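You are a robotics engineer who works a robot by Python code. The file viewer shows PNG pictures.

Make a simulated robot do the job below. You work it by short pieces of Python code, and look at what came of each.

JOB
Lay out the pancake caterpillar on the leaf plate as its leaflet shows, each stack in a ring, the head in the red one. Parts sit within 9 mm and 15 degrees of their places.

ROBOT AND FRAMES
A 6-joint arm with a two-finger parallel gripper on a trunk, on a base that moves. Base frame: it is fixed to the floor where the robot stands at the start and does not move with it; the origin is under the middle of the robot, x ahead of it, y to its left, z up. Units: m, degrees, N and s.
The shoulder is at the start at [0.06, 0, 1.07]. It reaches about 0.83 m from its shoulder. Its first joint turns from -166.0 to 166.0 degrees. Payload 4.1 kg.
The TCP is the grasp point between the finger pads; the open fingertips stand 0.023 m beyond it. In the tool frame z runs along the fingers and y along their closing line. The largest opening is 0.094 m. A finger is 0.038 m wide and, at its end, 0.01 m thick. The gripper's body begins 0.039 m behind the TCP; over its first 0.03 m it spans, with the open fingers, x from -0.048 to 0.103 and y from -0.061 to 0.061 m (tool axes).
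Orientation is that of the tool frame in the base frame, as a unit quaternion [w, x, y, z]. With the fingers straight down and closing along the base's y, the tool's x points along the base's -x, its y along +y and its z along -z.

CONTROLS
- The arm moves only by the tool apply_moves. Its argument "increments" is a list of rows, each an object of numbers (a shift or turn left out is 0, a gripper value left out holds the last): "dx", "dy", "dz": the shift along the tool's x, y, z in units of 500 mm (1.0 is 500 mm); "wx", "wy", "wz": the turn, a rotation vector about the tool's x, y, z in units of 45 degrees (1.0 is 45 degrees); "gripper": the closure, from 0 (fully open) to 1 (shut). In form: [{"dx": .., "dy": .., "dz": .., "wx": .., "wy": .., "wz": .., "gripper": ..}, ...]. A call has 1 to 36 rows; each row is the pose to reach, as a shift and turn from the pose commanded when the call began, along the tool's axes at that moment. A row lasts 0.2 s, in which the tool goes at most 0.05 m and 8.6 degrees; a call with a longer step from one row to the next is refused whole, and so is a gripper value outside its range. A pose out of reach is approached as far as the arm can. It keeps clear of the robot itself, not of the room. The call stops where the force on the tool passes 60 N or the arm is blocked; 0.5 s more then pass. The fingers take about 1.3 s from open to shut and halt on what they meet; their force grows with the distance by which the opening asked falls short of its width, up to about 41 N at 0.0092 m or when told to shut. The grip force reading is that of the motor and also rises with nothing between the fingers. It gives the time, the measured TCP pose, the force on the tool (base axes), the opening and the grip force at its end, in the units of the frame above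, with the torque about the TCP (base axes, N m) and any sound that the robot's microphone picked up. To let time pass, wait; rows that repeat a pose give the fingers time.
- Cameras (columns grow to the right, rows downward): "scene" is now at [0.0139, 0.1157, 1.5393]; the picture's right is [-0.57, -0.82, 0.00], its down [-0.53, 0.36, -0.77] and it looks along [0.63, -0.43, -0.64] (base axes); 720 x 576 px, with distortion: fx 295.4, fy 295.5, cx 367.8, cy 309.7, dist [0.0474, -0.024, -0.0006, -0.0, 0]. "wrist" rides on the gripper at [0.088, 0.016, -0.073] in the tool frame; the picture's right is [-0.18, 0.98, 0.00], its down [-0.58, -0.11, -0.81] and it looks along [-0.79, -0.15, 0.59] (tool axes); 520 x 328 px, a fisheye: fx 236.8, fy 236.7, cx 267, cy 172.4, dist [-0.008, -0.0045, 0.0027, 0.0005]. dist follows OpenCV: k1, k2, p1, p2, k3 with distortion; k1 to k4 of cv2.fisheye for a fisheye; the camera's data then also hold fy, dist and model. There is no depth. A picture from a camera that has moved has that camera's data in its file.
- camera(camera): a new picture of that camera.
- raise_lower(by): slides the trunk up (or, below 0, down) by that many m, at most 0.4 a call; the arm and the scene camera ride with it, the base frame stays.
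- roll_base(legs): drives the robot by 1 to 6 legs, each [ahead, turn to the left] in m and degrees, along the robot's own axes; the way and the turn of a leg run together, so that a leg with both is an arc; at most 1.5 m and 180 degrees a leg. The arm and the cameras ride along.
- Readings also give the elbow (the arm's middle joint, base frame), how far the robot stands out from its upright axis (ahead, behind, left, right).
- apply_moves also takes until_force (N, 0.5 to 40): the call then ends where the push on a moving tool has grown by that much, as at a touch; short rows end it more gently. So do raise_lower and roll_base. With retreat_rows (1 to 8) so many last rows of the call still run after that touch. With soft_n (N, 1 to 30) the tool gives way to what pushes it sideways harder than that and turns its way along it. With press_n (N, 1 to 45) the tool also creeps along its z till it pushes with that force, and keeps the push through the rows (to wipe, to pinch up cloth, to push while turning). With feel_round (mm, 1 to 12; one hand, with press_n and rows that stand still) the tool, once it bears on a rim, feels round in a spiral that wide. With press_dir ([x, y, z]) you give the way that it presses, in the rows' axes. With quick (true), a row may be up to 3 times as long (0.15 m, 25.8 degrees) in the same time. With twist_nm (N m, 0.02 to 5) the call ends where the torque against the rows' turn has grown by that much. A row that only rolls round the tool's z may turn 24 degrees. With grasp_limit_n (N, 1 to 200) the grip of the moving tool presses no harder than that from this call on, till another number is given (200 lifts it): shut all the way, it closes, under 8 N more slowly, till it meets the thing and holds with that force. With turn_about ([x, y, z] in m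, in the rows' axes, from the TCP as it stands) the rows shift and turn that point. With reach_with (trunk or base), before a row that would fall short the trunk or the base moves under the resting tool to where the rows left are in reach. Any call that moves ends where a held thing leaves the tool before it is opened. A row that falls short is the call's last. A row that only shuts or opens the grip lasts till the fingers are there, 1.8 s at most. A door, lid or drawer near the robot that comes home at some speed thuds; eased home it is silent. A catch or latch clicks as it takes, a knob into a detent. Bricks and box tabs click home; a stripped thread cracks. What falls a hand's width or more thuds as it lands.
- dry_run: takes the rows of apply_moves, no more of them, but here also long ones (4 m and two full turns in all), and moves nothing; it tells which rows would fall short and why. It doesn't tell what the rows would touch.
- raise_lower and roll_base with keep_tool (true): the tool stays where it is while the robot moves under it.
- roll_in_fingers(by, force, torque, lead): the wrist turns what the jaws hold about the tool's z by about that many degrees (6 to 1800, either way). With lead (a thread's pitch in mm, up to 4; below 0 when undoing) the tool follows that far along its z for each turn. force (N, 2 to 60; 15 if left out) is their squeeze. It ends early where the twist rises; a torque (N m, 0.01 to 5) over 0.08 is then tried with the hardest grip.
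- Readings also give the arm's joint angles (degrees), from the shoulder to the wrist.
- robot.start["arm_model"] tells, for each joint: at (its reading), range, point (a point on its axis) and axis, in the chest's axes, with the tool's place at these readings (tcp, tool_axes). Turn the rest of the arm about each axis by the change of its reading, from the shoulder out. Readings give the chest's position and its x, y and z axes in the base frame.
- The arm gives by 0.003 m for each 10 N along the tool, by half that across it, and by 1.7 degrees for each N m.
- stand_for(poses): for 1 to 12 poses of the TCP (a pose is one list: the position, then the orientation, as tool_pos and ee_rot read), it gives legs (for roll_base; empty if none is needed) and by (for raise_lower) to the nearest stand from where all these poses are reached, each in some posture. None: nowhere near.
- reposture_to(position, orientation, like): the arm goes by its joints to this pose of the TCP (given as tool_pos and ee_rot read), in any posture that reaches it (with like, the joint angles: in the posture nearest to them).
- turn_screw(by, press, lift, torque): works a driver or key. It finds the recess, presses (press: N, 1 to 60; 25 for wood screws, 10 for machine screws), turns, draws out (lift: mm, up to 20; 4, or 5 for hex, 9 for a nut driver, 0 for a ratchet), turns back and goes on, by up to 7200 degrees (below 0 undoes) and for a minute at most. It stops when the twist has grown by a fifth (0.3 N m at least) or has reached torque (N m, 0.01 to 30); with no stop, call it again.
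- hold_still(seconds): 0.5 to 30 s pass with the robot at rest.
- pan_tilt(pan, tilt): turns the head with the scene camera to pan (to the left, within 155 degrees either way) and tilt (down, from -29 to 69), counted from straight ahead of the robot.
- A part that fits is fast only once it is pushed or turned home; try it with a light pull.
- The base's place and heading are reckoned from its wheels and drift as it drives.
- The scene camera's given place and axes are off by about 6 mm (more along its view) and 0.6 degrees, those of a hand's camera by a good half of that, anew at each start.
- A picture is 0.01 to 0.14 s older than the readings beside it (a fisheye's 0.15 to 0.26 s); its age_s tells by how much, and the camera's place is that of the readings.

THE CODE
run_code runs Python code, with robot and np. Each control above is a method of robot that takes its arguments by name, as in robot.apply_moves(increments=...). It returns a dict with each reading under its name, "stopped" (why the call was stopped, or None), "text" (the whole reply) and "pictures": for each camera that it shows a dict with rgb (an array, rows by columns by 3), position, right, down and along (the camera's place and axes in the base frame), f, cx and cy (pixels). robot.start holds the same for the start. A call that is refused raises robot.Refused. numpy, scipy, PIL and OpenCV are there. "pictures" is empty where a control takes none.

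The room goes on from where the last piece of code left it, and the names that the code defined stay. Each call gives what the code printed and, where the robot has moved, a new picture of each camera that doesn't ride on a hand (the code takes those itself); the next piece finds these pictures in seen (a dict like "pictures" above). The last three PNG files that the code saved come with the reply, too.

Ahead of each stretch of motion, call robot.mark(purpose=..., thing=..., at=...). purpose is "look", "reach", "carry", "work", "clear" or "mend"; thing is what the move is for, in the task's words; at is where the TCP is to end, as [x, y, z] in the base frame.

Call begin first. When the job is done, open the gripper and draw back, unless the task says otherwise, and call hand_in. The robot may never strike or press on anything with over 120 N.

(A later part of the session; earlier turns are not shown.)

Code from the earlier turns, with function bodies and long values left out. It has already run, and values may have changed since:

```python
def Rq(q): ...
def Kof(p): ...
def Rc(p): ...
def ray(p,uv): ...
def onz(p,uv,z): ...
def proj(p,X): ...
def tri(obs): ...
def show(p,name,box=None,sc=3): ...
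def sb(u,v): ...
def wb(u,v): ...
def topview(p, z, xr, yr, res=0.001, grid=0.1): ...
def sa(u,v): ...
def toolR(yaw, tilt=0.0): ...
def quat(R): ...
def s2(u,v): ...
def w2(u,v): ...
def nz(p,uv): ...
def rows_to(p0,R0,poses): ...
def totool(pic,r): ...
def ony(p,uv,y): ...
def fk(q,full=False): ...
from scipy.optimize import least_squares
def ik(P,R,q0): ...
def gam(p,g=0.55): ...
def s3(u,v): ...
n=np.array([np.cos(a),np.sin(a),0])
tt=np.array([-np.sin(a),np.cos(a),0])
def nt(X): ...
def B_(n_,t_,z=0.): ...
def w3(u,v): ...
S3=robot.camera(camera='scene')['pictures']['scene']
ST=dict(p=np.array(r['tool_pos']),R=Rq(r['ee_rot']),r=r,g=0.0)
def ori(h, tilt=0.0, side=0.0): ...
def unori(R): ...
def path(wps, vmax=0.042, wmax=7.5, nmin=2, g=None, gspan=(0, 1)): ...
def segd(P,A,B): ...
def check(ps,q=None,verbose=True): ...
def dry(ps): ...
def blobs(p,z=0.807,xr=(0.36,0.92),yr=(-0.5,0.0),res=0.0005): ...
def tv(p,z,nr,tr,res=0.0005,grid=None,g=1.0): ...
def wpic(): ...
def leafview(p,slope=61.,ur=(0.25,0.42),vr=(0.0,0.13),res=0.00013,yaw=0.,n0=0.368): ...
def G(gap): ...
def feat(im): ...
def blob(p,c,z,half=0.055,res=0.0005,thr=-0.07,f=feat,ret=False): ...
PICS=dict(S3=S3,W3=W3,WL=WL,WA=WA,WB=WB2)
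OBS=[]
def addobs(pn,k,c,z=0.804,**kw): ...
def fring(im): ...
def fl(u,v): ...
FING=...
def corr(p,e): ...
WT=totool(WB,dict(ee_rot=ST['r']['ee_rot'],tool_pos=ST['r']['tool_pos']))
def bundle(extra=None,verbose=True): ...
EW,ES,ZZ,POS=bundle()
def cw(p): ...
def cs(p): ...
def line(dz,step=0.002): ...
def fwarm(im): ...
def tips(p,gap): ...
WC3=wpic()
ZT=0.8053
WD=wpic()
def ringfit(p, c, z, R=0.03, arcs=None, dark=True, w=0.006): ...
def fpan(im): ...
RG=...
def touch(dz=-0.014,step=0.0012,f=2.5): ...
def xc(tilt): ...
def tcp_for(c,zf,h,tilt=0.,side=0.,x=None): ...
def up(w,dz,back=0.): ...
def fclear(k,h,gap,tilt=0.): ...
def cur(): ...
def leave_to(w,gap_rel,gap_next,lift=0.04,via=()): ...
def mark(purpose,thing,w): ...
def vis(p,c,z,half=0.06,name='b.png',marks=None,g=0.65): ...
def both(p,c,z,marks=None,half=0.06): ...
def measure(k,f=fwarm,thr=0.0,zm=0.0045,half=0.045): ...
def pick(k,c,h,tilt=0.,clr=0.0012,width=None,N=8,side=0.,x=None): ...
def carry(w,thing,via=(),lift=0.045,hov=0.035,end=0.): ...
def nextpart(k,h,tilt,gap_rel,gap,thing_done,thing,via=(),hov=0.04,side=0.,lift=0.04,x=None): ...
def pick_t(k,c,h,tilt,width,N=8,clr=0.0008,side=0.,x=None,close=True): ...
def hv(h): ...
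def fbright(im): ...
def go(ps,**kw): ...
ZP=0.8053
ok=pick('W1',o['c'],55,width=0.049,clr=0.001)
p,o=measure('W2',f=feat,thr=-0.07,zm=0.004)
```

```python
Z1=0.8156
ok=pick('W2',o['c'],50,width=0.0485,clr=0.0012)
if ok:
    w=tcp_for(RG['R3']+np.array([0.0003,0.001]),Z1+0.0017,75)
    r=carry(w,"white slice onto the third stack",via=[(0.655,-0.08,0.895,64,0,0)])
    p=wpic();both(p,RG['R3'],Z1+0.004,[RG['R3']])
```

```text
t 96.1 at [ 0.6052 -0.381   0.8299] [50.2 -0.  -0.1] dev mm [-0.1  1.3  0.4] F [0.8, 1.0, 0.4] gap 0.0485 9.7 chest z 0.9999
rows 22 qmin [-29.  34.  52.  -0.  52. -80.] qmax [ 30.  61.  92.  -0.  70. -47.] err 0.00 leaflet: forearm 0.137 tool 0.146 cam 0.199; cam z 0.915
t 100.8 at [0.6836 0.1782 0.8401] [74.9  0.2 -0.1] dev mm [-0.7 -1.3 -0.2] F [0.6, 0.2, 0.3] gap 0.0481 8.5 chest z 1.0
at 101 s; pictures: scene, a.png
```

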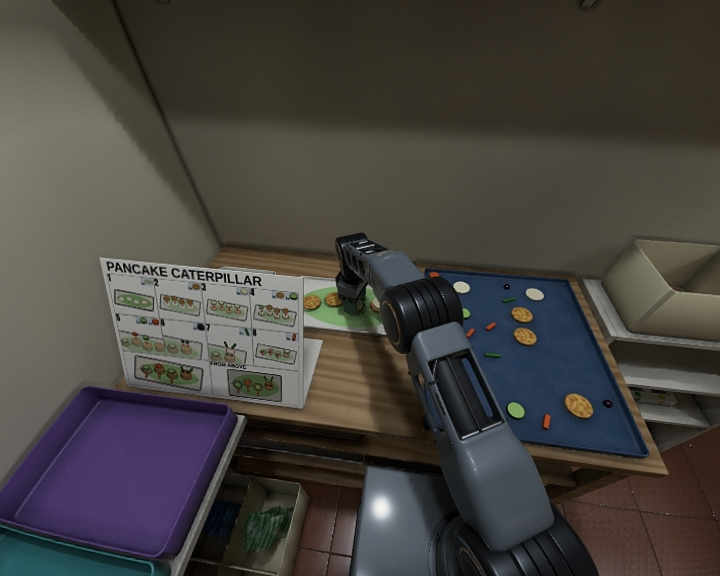

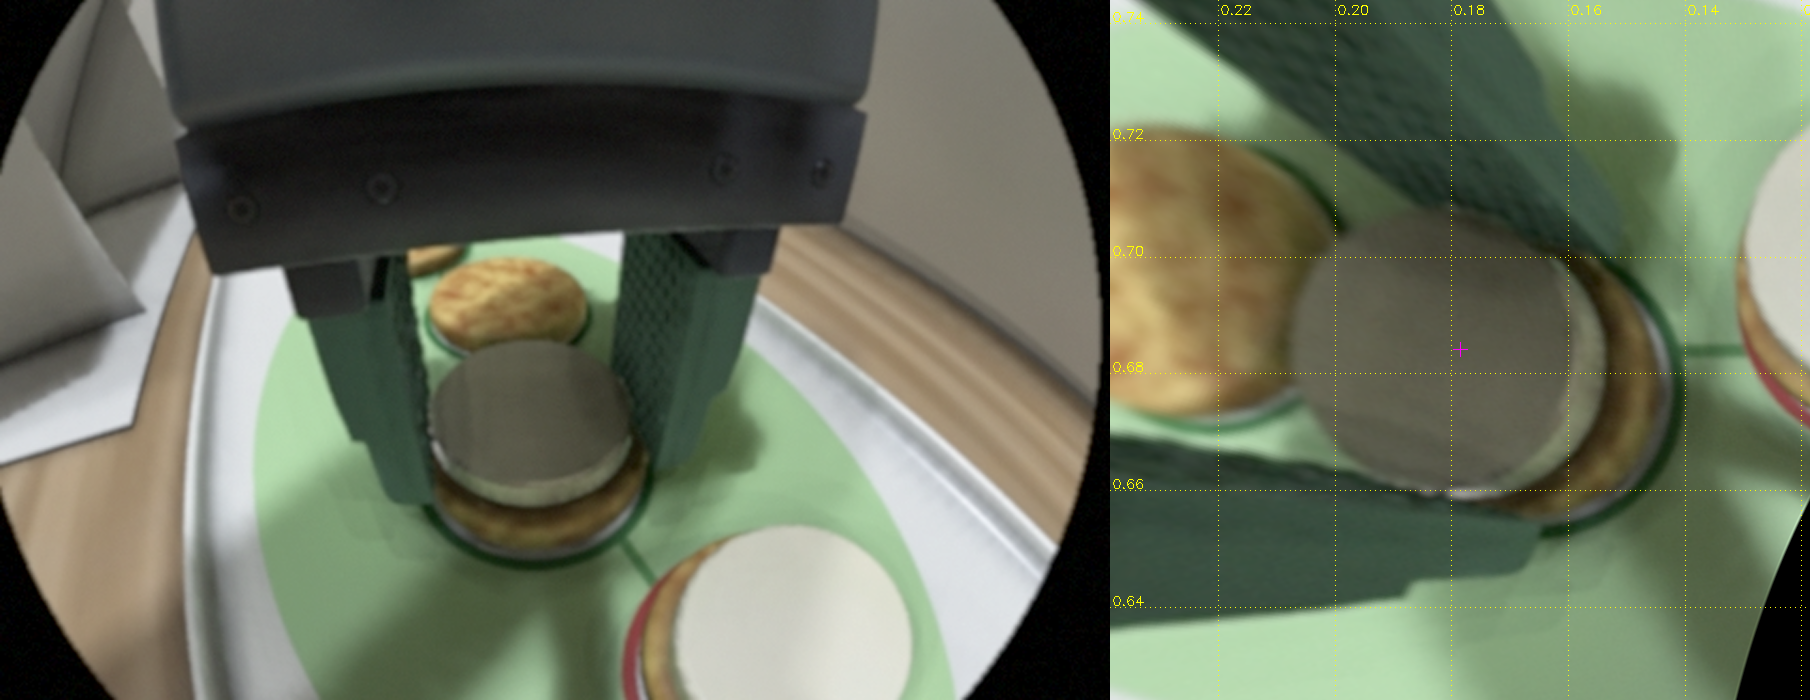

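```python
POS['W4']=np.array([0.8085,-0.1352])
r=nextpart('W4',25,17,0.060,0.064,"white slice on the third stack","white slice",via=[(0.74,0.01,0.895,50,9,0)])
p,o=measure('W4',f=feat,thr=-0.07,zm=0.004)
```

```text
rows 13 qmin [-29.  50.  47.  -0.  57. -47.] qmax [  4.  62.  64.  10.  70. -33.] err 0.00 leaflet: forearm 0.138 tool 0.146 cam 0.199; cam z 0.915
t 101.6 at [0.6837 0.1784 0.8399] [74.9  0.2 -0.1] dev mm [-0.4 -0.6 -0.3] F [-0.2, -0.1, -0.7] gap 0.0601 0.1 chest z 0.9999
t 104.6 at [ 0.8133 -0.1336  0.8739] [25.  17.1 -0.1] dev mm [-0.9 -1.   0.1] F [-0.1, -0.1, 0.5] gap 0.064 0.2 chest z 0.9999
W4 [ 0.813  -0.1323] shift mm [4.5 2.9] size [0.0559 0.0529] ang 22.3 False
at 105 s; pictures: scene, a.png
```

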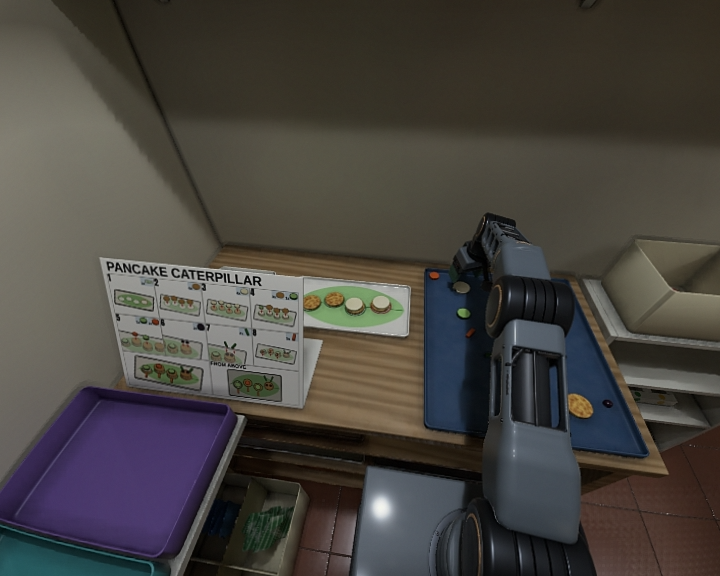

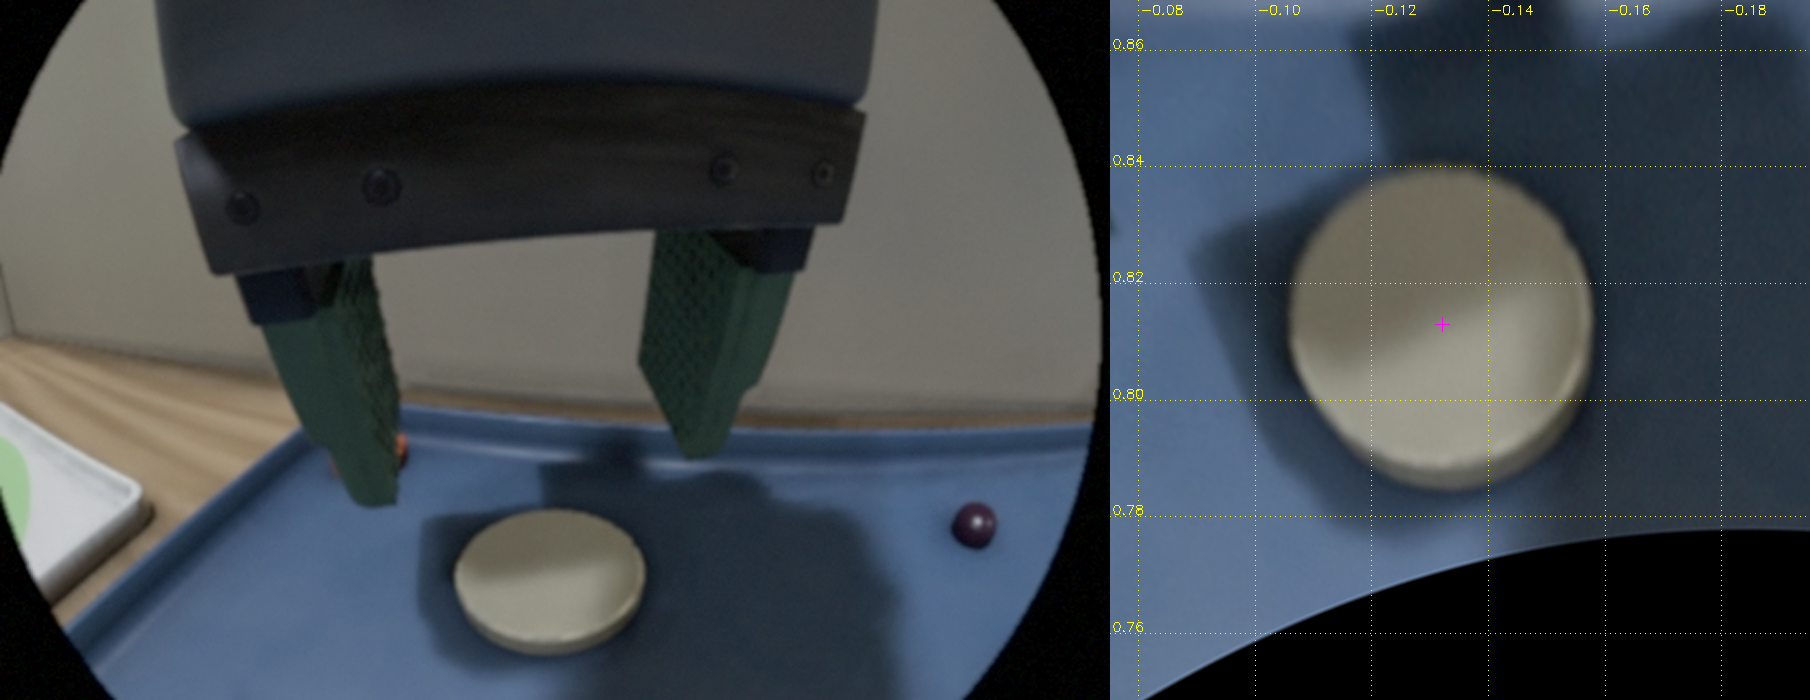

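```python
PICS.update(WW4=p,WC3=WC3,WD=WD)
ZM=dict(P=0.005,W=0.004,G=0.0045,T=0.0045,C=0.0045,A=0.004,B=0.007,R=0.)
def addobs2(pn,k,c=None,**kw):
    p=PICS[pn];z=ZT+ZM[k[0]];c=POS[k] if c is None else c
    o=blob(cw(p),c,z,**kw);o=blob(cw(p),o['c'],z,**kw);OBS.append((pn,k,proj(cw(p),B_(*o['c'],z))[0]));print(pn,k,o['c'],o['d'],o['edge'])
addobs2('WW4','W4',half=0.04)
for k in('P7','W4','T'): addobs2('WP7',k,half=0.045,f=fwarm,thr={'P7':0.08,'W4':-0.06,'T':0.1}[k])
for k in('G2','W4','C1'): addobs2('WC',k,half=0.045 if k!='C1' else 0.03)
for k in('G2','W4'): addobs2('WC3',k,half=0.045)
for k,ar in(('R4',np.arange(-220,5,6)),):
    x_,_=ringfit(cw(WD),RG[k],0.803,arcs=ar);OBS.append(('WD',k,proj(cw(WD),B_(*x_[:2],0.803))[0]))
def bundle2():
    keys=sorted({k for _,k,_ in OBS});ALL={**POS,**RG};wn=[pn for pn in PICS if PICS[pn]['model']=='fisheye' and any(o[0]==pn for o in OBS)]
    def f(x):
        ew,es=x[:6],x[6:12];fg=x[12:16];dz=x[16];nu=x[17:17+6*len(wn)].reshape(-1,6);P=x[17+6*len(wn):].reshape(-1,2)
        cams={'S3':corr(S3,es)};cams.update({pn:corr(PICS[pn],ew+nu[i]) for i,pn in enumerate(wn)})
        res=[]
        for pn,k,uv in OBS: res+=list((proj(cams[pn],B_(*P[keys.index(k)],ZT+dz+ZM[k[0]]))[0]-uv)/(0.7 if pn in('W3','WL') else 0.45))
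        c=corr(WT,ew)
        for gp,sg,far,uv in FING: res+=list((proj(c,[(-1 if far else 1)*fg[0]+fg[3],sg*(gp/2+fg[1]),fg[2]])[0]-uv)/0.8)
        res+=list(ew/np.array([.35]*3+[3.5,3.5,6]))+list(es/np.array([.6]*3+[5,5,8]))+[(fg[0]-0.0185)/0.001,fg[1]/0.002,(fg[2]-0.023)/0.0007,fg[3]/0.0005,dz/0.0006]+list((nu/np.array([.2]*3+[.9]*3)).ravel())
        return np.array(res)
    x0=np.r_[EW,ES,0.0185,0,0.023,0,0,np.zeros(6*len(wn)),np.array([ALL[k] for k in keys]).ravel()]
    sc=np.r_[[.3]*3,[3]*3,[.3]*3,[3]*3,[.002]*5,np.tile([.3]*3+[2]*3,len(wn)),np.full(2*len(keys),0.003)]
    r=least_squares(f,x0,loss='soft_l1',x_scale=sc);x=r.x;sd=np.sqrt(np.diag(np.linalg.inv(r.jac.T@r.jac)))
    print('wrist',x[:6],sd[:6]);print('scene',x[6:12],'fing',x[12:17]);print(dict(zip(wn,x[17:17+6*len(wn)].reshape(-1,6).round(2))))
    print('rms',np.sqrt((r.fun[:2*len(OBS)]**2).mean()))
    return x[:6],x[6:12],dict(zip(keys,x[17+6*len(wn):].reshape(-1,2)))
EW2,ES2,POS2=bundle2();print(POS2)
```

```text
WW4 W4 [ 0.813  -0.1323] [0.0559 0.0529] False
WP7 P7 [ 0.8381 -0.2216] [0.0638 0.0583] False
WP7 W4 [ 0.814  -0.1317] [0.0611 0.0524] False
WP7 T [ 0.8585 -0.0441] [0.0577 0.0339] False
WC G2 [ 0.7007 -0.1331] [0.0453 0.0374] False
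WC W4 [ 0.8079 -0.1356] [0.0654 0.0506] False
WC C1 [ 0.6314 -0.1449] [0.0397 0.0165] False
WC3 G2 [ 0.7001 -0.133 ] [0.0457 0.0373] False
WC3 W4 [ 0.8075 -0.1355] [0.0661 0.0505] False
wrist [ 0.0027  0.0633  0.0576 -1.7402 -2.2563  7.2722] [0.1958 0.1449 0.1191 0.3868 0.7201 1.0409]
scene [-0.2921  0.2508 -0.1169  1.8535  4.3475  7.1593] fing [ 0.018   0.0007  0.0229 -0.      0.0002]
{'W3': array([ 0.  , -0.16, -0.  , -0.19, -0.03,  0.2 ]), 'WL': array([ 0.04,  0.03, -0.02,  0.06,  0.02, -0.07]), 'WA': array([-0.23,  0.09,  0.35,  0.23,  0.33, -0.03]), 'WB': array([-0.  ,  0.03,  0.01,  0.28,  0.2 ,  0.29]), 'WC': array([-0.06,  0.01, -0.08, -0.13,  0.48,  0.16]), 'WP7': array([ 0.11, -0.05, -0.14, -0.39, -1.14, -0.02]), 'WW4': array([ 0.1 , -0.1 , -0.04, -1.79, -0.87, -0.37]), 'WC3': array([-0.05,  0.02, -0.08, -0.27,  0.7 ,  0.  ]), 'WD': array([-0.01,  0.08,  0.03,  0.67,  0.06,  0.02])}
rms 0.3913925472146947
{'A1': array([ 0.5678, -0.1944]), 'A2': array([ 0.7736, -0.2692]), 'C1': array([ 0.632 , -0.1452]), 'C2': array([ 0.6625, -0.2025]), 'C3': array([ 0.4106, -0.2829]), 'G1': array([ 0.4267, -0.223 ]), 'G2': array([ 0.7018, -0.1331]), 'P1': array([ 0.5597, -0.1161]), 'P2': array([ 0.5034, -0.234 ]), 'P3': array([ 0.6401, -0.2868]), 'P4': array([ 0.7177, -0.2943]), 'P5': array([ 0.7113, -0.3918]), 'P6': array([ 0.4576, -0.3615]), 'P7': array([ 0.8351, -0.2229]), 'R2': array([0.704 , 0.2455]), 'R3': array([0.6824, 0.1776]), 'R4': array([0.7016, 0.1051]), 'T': array([ 0.8537, -0.0507]), 'W1': array([ 0.4328, -0.1223]), 'W2': array([ 0.606 , -0.3802]), 'W3': array([ 0.808 , -0.3487]), 'W4': array([ 0.8109, -0.1351])}
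at 105 s; pictures: none, as the robot has not moved
```

```python
EW,ES=EW2,ES2
for k in POS2:
    if k[0]!='R': POS[k]=POS2[k]
ok=pick('W4',np.array([0.8112,-0.1337]),25,17,width=0.0485,clr=0.0008)
p=wpic();print(blob(cw(p),POS['W4'],ZT+0.004,half=0.045))
if ok:
    w=tcp_for(RG['R2']-0.001*hv(68),Z1+0.0015,68,17)
    r=carry(w,"white slice onto the second stack",via=[(0.755,0.06,0.90,50,17,0)])
    p=wpic()
both(p,RG['R2'],Z1+0.004,[RG['R2']])
```

```text
t 107.3 at [ 0.8172 -0.1305  0.8332] [25.1 17.2 -0.1] dev mm [ 0.3  0.5 -0.2] F [0.1, -0.7, 0.1] gap 0.0483 9.4 chest z 0.9999
{'c': array([ 0.8159, -0.1371]), 'd': array([0.0903, 0.0584]), 'ang': np.float64(-45.056849649497934), 'edge': np.True_}
rows 18 qmin [-30.  51.  44.  10.  54. -44.] qmax [  4.  65.  61.  13.  60. -33.] err 0.00 leaflet: forearm 0.123 tool 0.154 cam 0.153; cam z 0.890
t 111.2 at [0.7067 0.2505 0.8439] [68.2 16.8 -0.2] dev mm [-0.7  0.1 -0.5] F [-0.3, 0.1, -0.4] gap 0.0479 7.3 chest z 0.9999
at 111 s; pictures: scene, a.png
```

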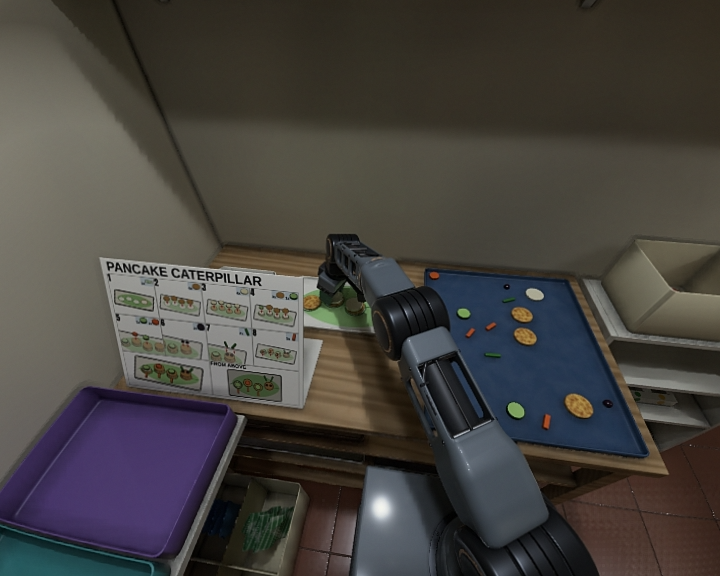

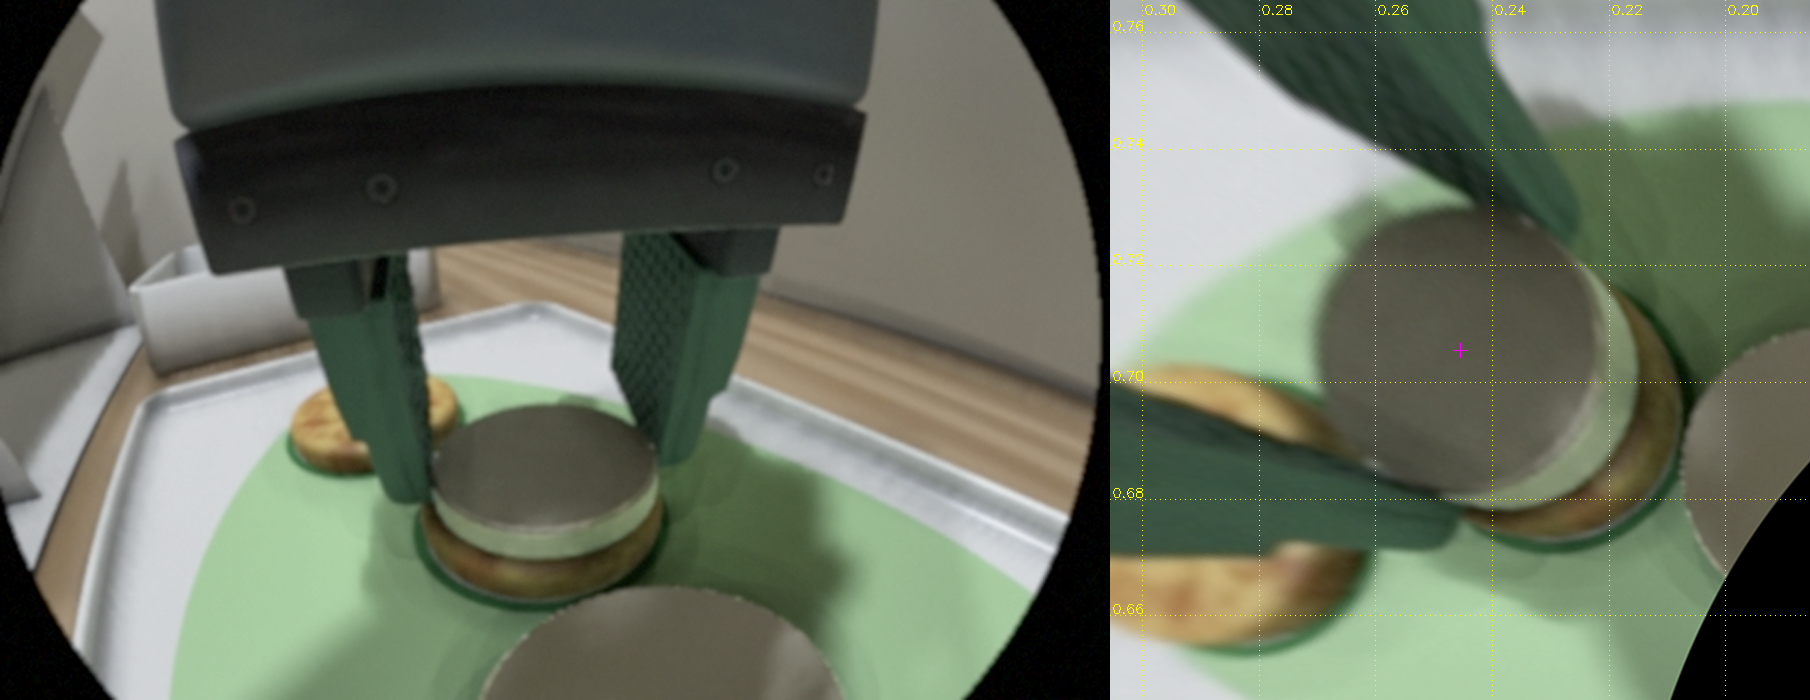

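```python
r=nextpart('W3',12,26,0.060,0.064,"white slice on the second stack","white slice",via=[(0.75,-0.05,0.90,42,22,0)],hov=0.035)
p,o=measure('W3',f=feat,thr=-0.07,zm=0.004)
```

```text
rows 19 qmin [-30.  44.  34.  12.  45. -53.] qmax [ 23.  70.  75.  21.  61. -43.] err 0.00 leaflet: forearm 0.123 tool 0.154 cam 0.153; cam z 0.890
t 112.0 at [0.7067 0.2506 0.8439] [68.2 16.8 -0.2] dev mm [-0.5  0.2 -0.3] F [0.4, 0.6, -0.3] gap 0.06 0.0 chest z 0.9999
t 116.2 at [ 0.8112 -0.3491  0.8695] [12.4 26.2  0.1] dev mm [ 0.4 -1.  -0.6] F [0.0, 0.1, -0.5] gap 0.0637 0.1 chest z 0.9999
W3 [ 0.8101 -0.3486] shift mm [2.1 0.2] size [0.056  0.0519] ang 1.8 False
at 116 s; pictures: scene, a.png
```

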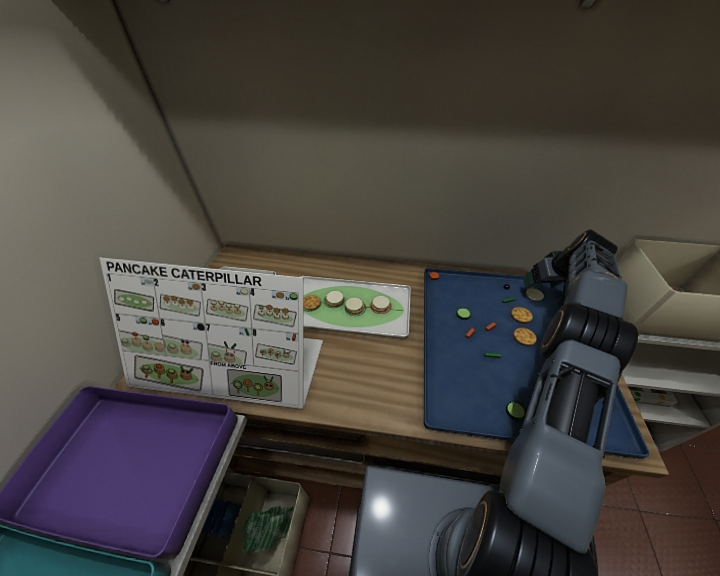

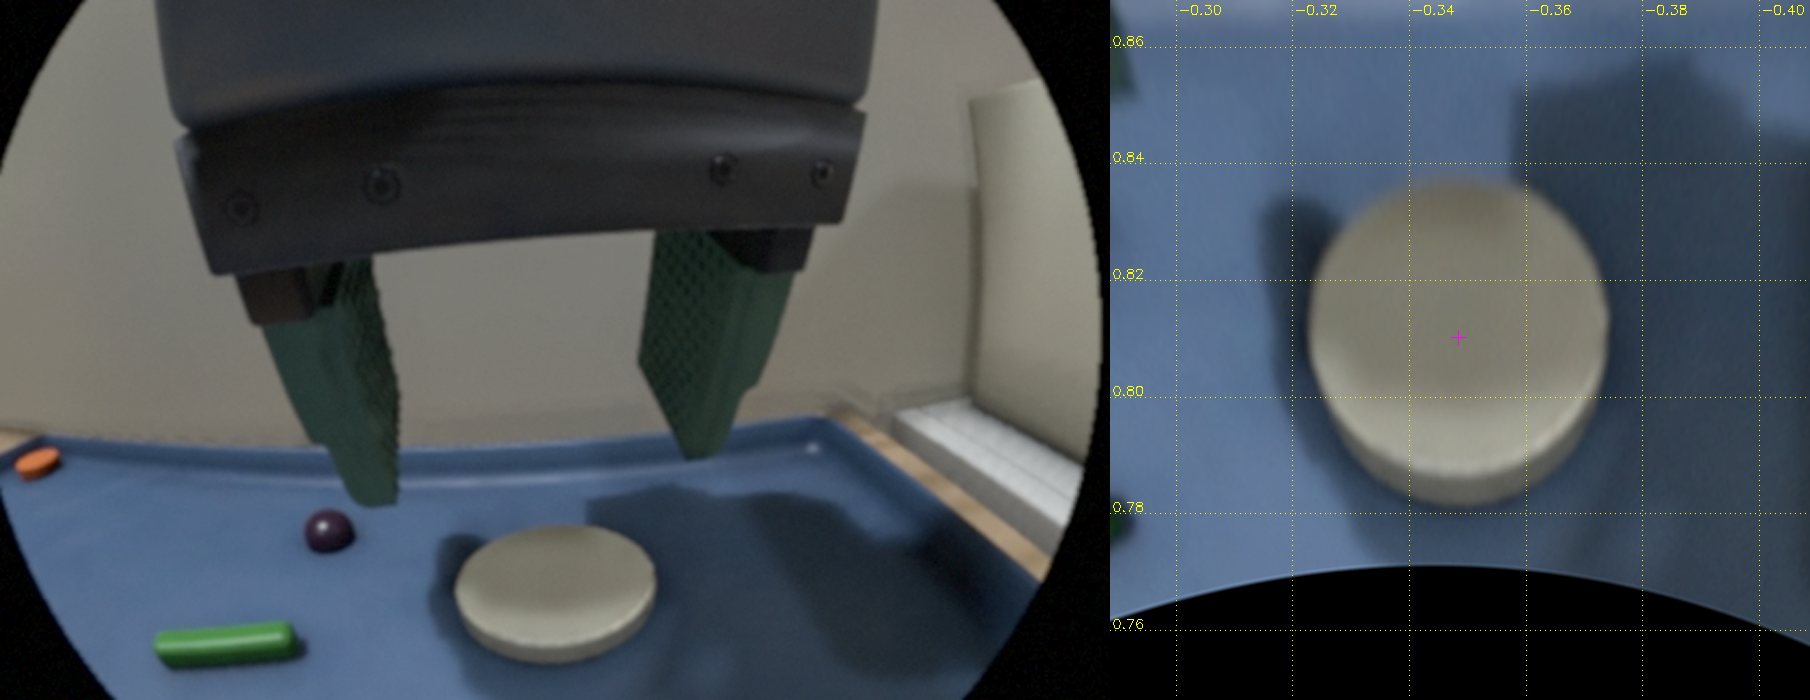

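```python
PICS['WW3']=p
ok=pick('W3',np.array([0.8092,-0.3487]),12,26,width=0.0485,clr=0.0005)
p=wpic();both(p,POS['W3'],ZT+0.003,[(0.8092,-0.3487)])
if ok:
    import shutil;shutil.copy('a.png','b.png')
    w=tcp_for(RG['R1']-0.0005*hv(70),Z1+0.0012,70,26)
    r=carry(w,"white slice onto the tail",via=[(0.765,-0.03,0.90,45,26,0),(0.71,0.22,0.898,68,26,0)])
    p=wpic();both(p,RG['R1'],Z1+0.003,[RG['R1']])
```

```text
t 119.0 at [ 0.8116 -0.3466  0.8351] [11.8 26.3  0.1] dev mm [-0.5  1.5  0.7] F [0.4, -0.9, 0.6] gap 0.0481 7.3 chest z 0.9999
rows 25 qmin [-35.  47.  33.  18.  44. -59.] qmax [ 23.  72.  72.  25.  56. -42.] err 0.00 leaflet: forearm 0.082 tool 0.145 cam 0.102; cam z 0.873
t 124.3 at [0.6834 0.3161 0.8454] [69.7 26.2 -0.2] dev mm [-0.4  0.3  0. ] F [0.2, 1.0, 2.8] gap 0.0481 6.6 chest z 1.0
at 124 s; pictures: scene, b.png, a.png
```

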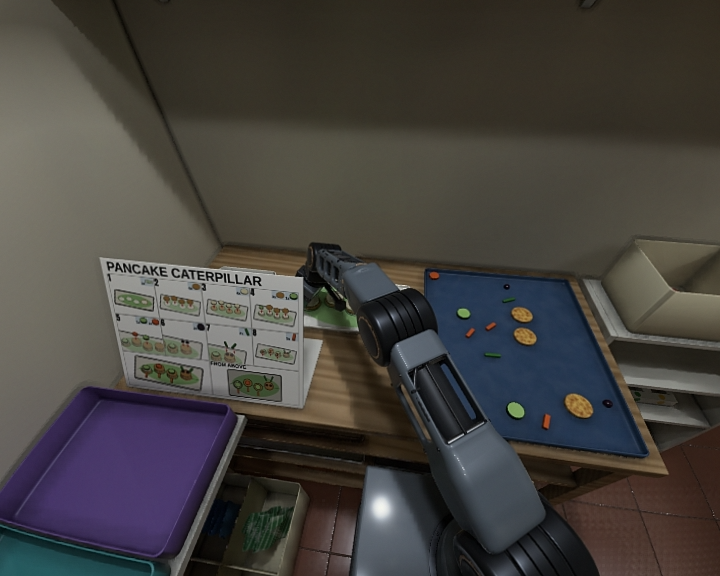

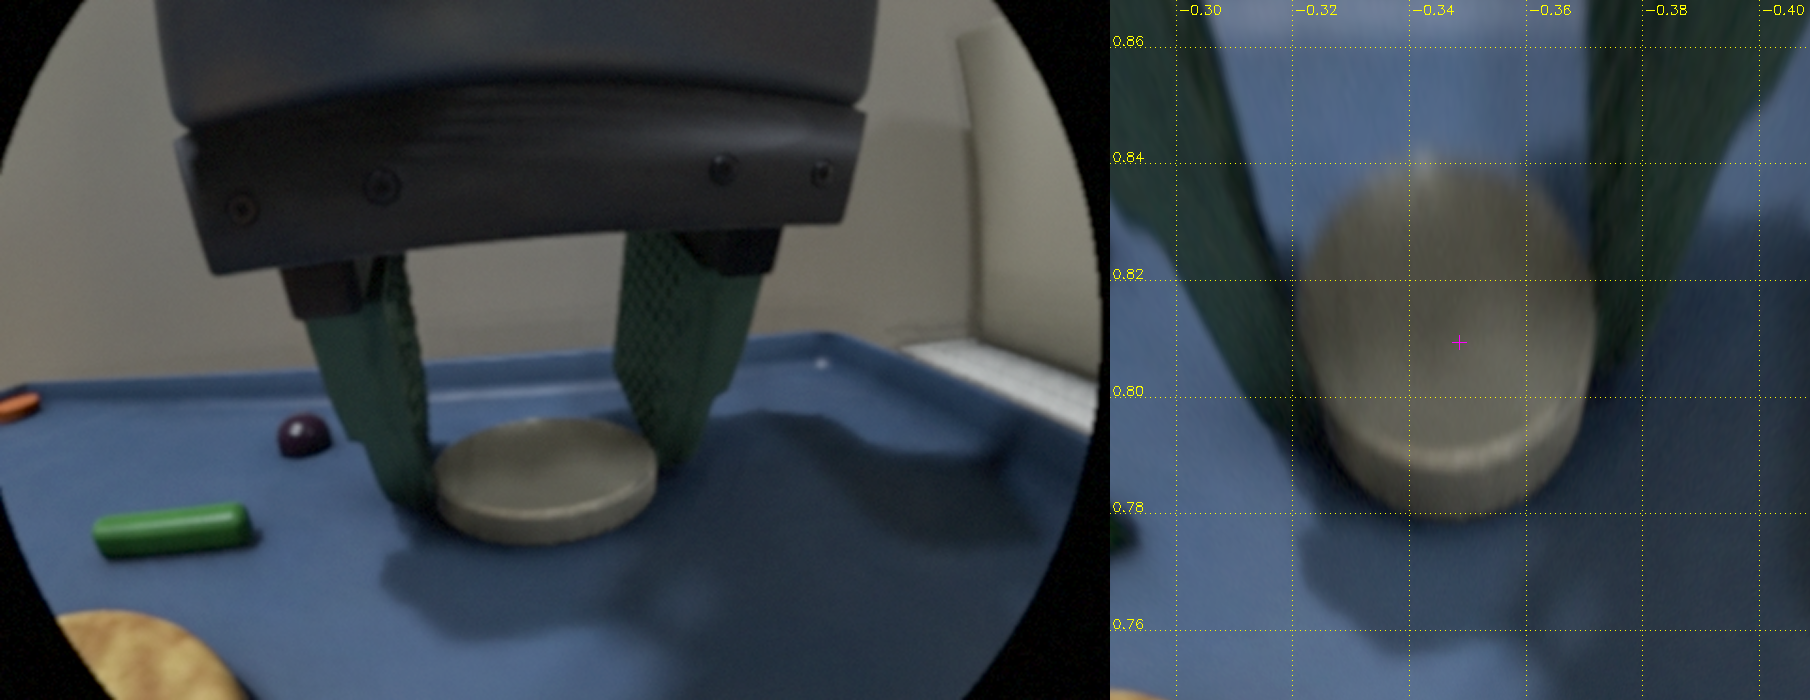

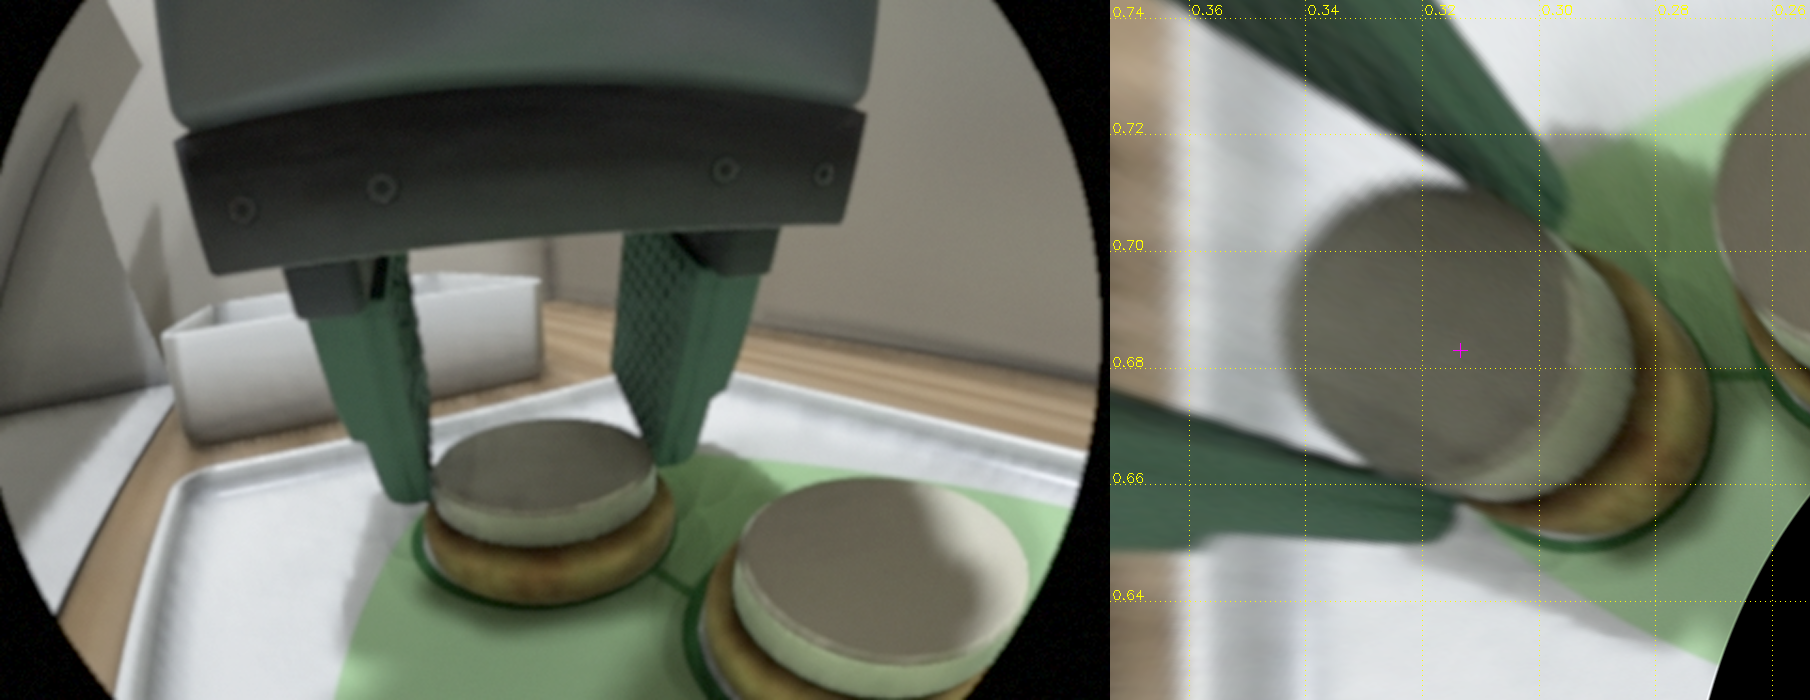

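```python
r=nextpart('P6',65,0,0.060,0.072,"white slice on the tail","pancake",via=[(0.68,0.19,0.90,70,23,0),(0.58,-0.1,0.895,68,8,0)])
p,o=measure('P6',zm=0.005)
```

```text
rows 22 qmin [ -35.   19.   47.   -0.   41. -104.] qmax [ 38.  65. 118.  22.  51. -45.] err 0.00 leaflet: forearm 0.082 tool 0.144 cam 0.102; cam z 0.873
t 125.1 at [0.6841 0.3156 0.8434] [70.2 26.1 -0.3] dev mm [ 0.2 -0.2 -2. ] F [0.4, -0.3, -0.9] gap 0.0602 0.1 chest z 0.9999
t 129.7 at [ 0.458  -0.3615  0.8699] [65.2  0.3 -0.2] dev mm [ 0.4 -0.   0.4] F [-0.5, 0.0, -0.3] gap 0.0721 0.2 chest z 0.9999
P6 [ 0.4567 -0.3668] shift mm [-0.9 -5.4] size [0.0595 0.0572] ang 57.5 False
at 130 s; pictures: scene, a.png
```

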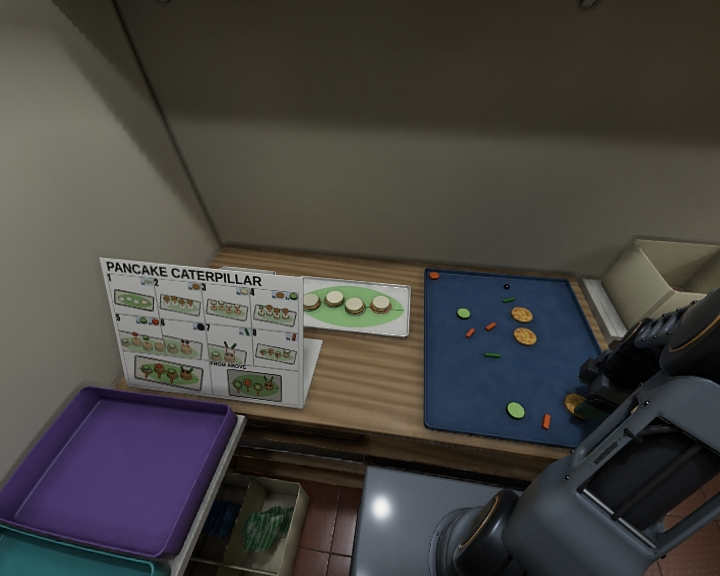

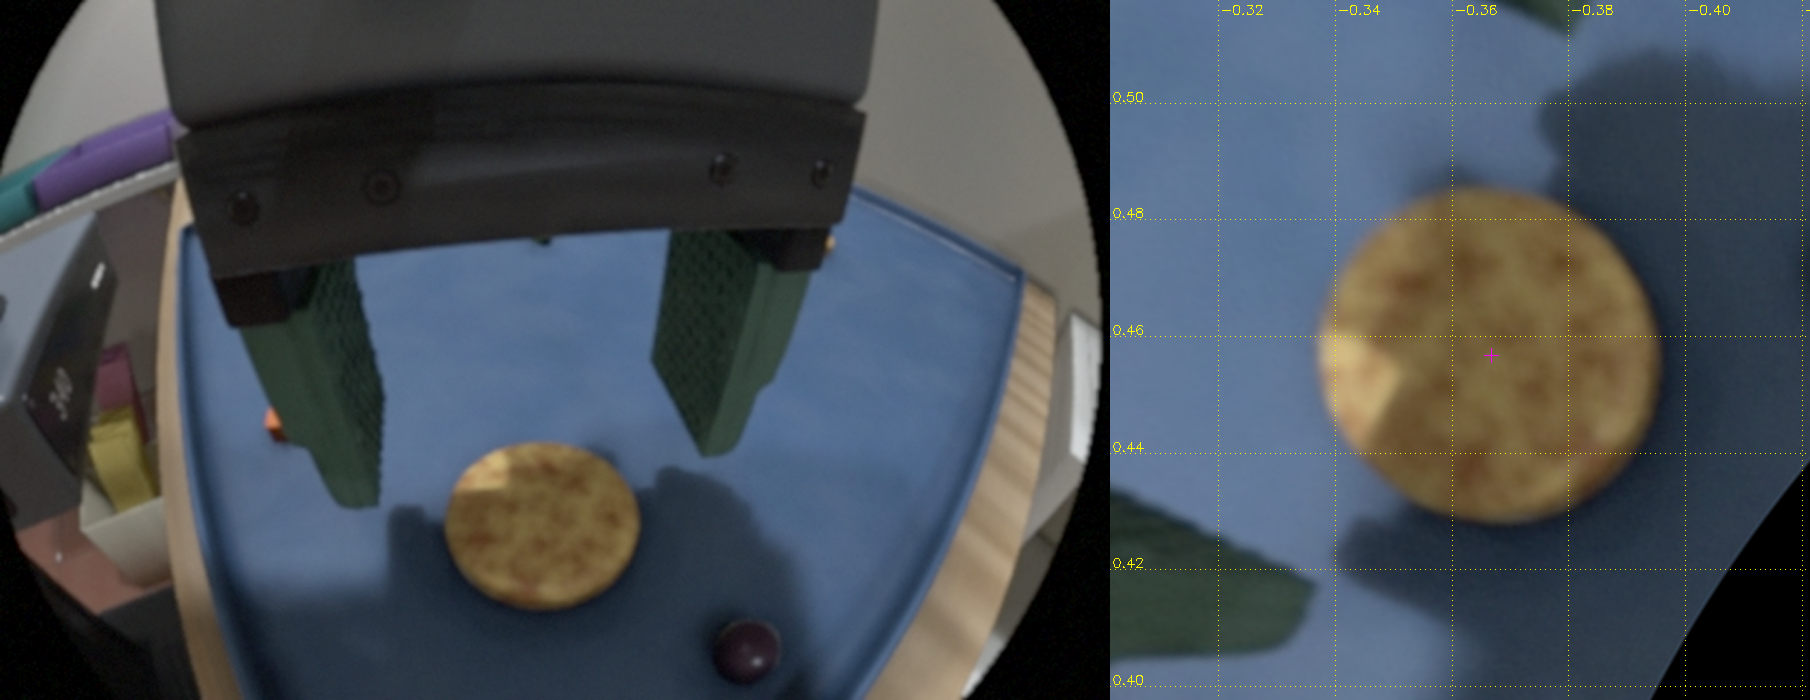

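```python
PICS['WP6']=p
def fberry(im):
    im=im.astype(float);return (im[...,0]-im[...,1])/(im.sum(-1)+30)
ob=blob(cw(p),POS['B1'],ZT+0.007,half=0.025,f=fberry,thr=-0.01);print(ob)
ok=pick('P6',np.array([0.457,-0.3657]),65,width=0.0547,clr=0.0015)
if ok:
    w=tcp_for(RG['R4']-0.0005*hv(75),Z1+0.007+0.0015,75)
    r=carry(w,"pancake onto the head",via=[(0.60,-0.1,0.90,71,0,0)],end=0.003)
    r=touch(-0.008,0.001,2.2);print('top at',r['tool_pos'][2]-0.0245)
    p=wpic();both(p,RG['R4'],Z1+0.012,[RG['R4']])
```

```text
{'c': array([ 0.4712, -0.4342]), 'd': array([0.0188, 0.017 ]), 'ang': np.float64(-9.281860456120171), 'edge': np.False_}
t 133.4 at [ 0.4572 -0.3667  0.8284] [65.2  0.1 -0.3] dev mm [ 0.2 -1.  -1.4] F [0.6, 0.9, -0.7] gap 0.0546 7.0 chest z 0.9999
rows 21 qmin [ -22.   19.   59.   -0.   37. -104.] qmax [ 39.  56. 117.  -0.  67. -54.] err 0.00 leaflet: forearm 0.198 tool 0.206 cam 0.270; cam z 0.918
t 137.9 at [0.7031 0.1067 0.8501] [75.3 -0.3 -0.1] dev mm [-0.   1.2  0. ] F [-0.7, 0.8, 0.3] gap 0.0546 7.5 chest z 0.9999
STOP stopped in row 6: the force on the tool changed by as much as was asked; the commanded pose now lies on the row's line, as far along as the tool got 
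t 139.5 at [0.7035 0.1061 0.8472] [75.3 -0.3 -0.2] dev mm [0. 0. 0.] F [-0.3, -0.2, 0.9] gap 0.0546 7.7 chest z 0.9999
top at 0.8227
at 140 s; pictures: scene, a.png
```

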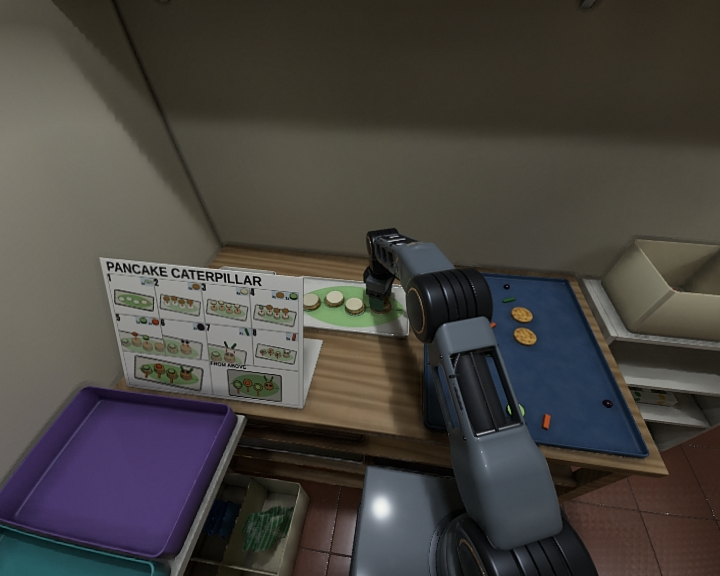

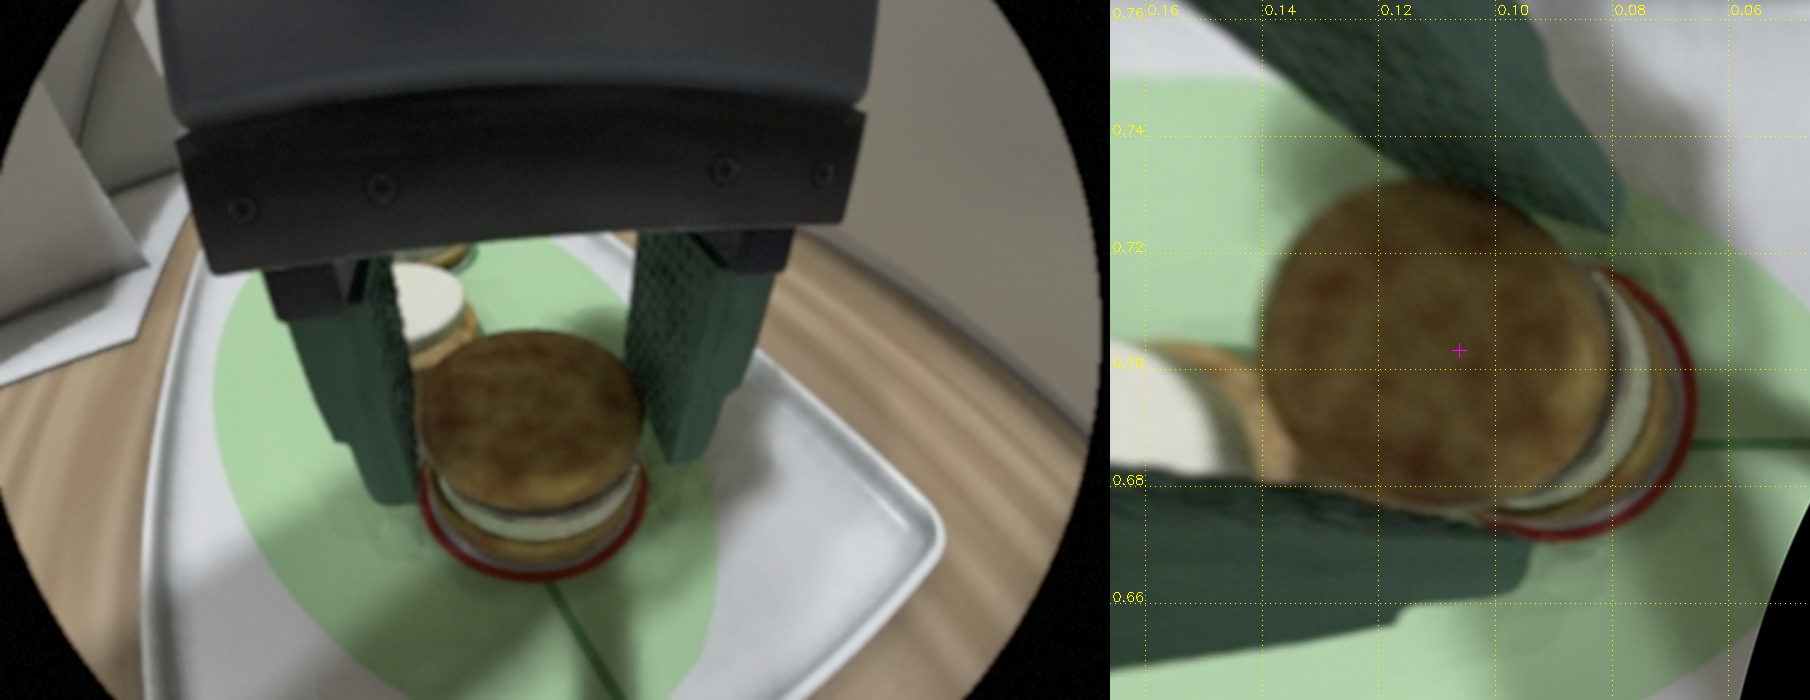

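```python
POS['B1']=np.array([0.4715,-0.4332])
Z2=0.8228
P=ST['p'].copy();d=-0.004*(n*hv(75)[0]+tt*hv(75)[1]);e=np.array([0,0,1.])
r=go([(P+0.0018*e+0.3*d,ST['R'],None),(P+0.0018*e+d,ST['R'],None),(P+0.0002*e+d,ST['R'],None)])
p=wpic();both(p,RG['R4'],Z2+0.005,[RG['R4']]);shutil.copy('a.png','b.png')
r=nextpart('P3',25,0,0.068,0.072,"pancake on the head","pancake",via=[(0.675,-0.09,0.90,50,0,0)])
p,o=measure('P3',zm=0.005)
```

```text
t 140.4 at [0.7016 0.1021 0.8483] [75.3 -0.3 -0.2] dev mm [-0.5  0.   0.9] F [-0.9, 0.3, -1.0] gap 0.0546 7.1 chest z 0.9999
rows 14 qmin [-21.  37.  60.  -0.  54. -54.] qmax [ 19.  56.  87.  -0.  68. -44.] err 0.00 leaflet: forearm 0.200 tool 0.207 cam 0.272; cam z 0.922
t 141.1 at [0.7017 0.1023 0.8482] [75.3 -0.3 -0.2] dev mm [-0.4  0.1  0.8] F [0.1, 0.9, 0.4] gap 0.068 0.0 chest z 0.9999
t 144.2 at [ 0.64   -0.2888  0.87  ] [25.  -0.1 -0.2] dev mm [-0.1 -2.   0.5] F [0.6, 0.9, 0.4] gap 0.0718 0.1 chest z 0.9999
P3 [ 0.6397 -0.2879] shift mm [-0.4 -1.1] size [0.0598 0.0584] ang 0.5 False
at 144 s; pictures: scene, b.png, a.png
```

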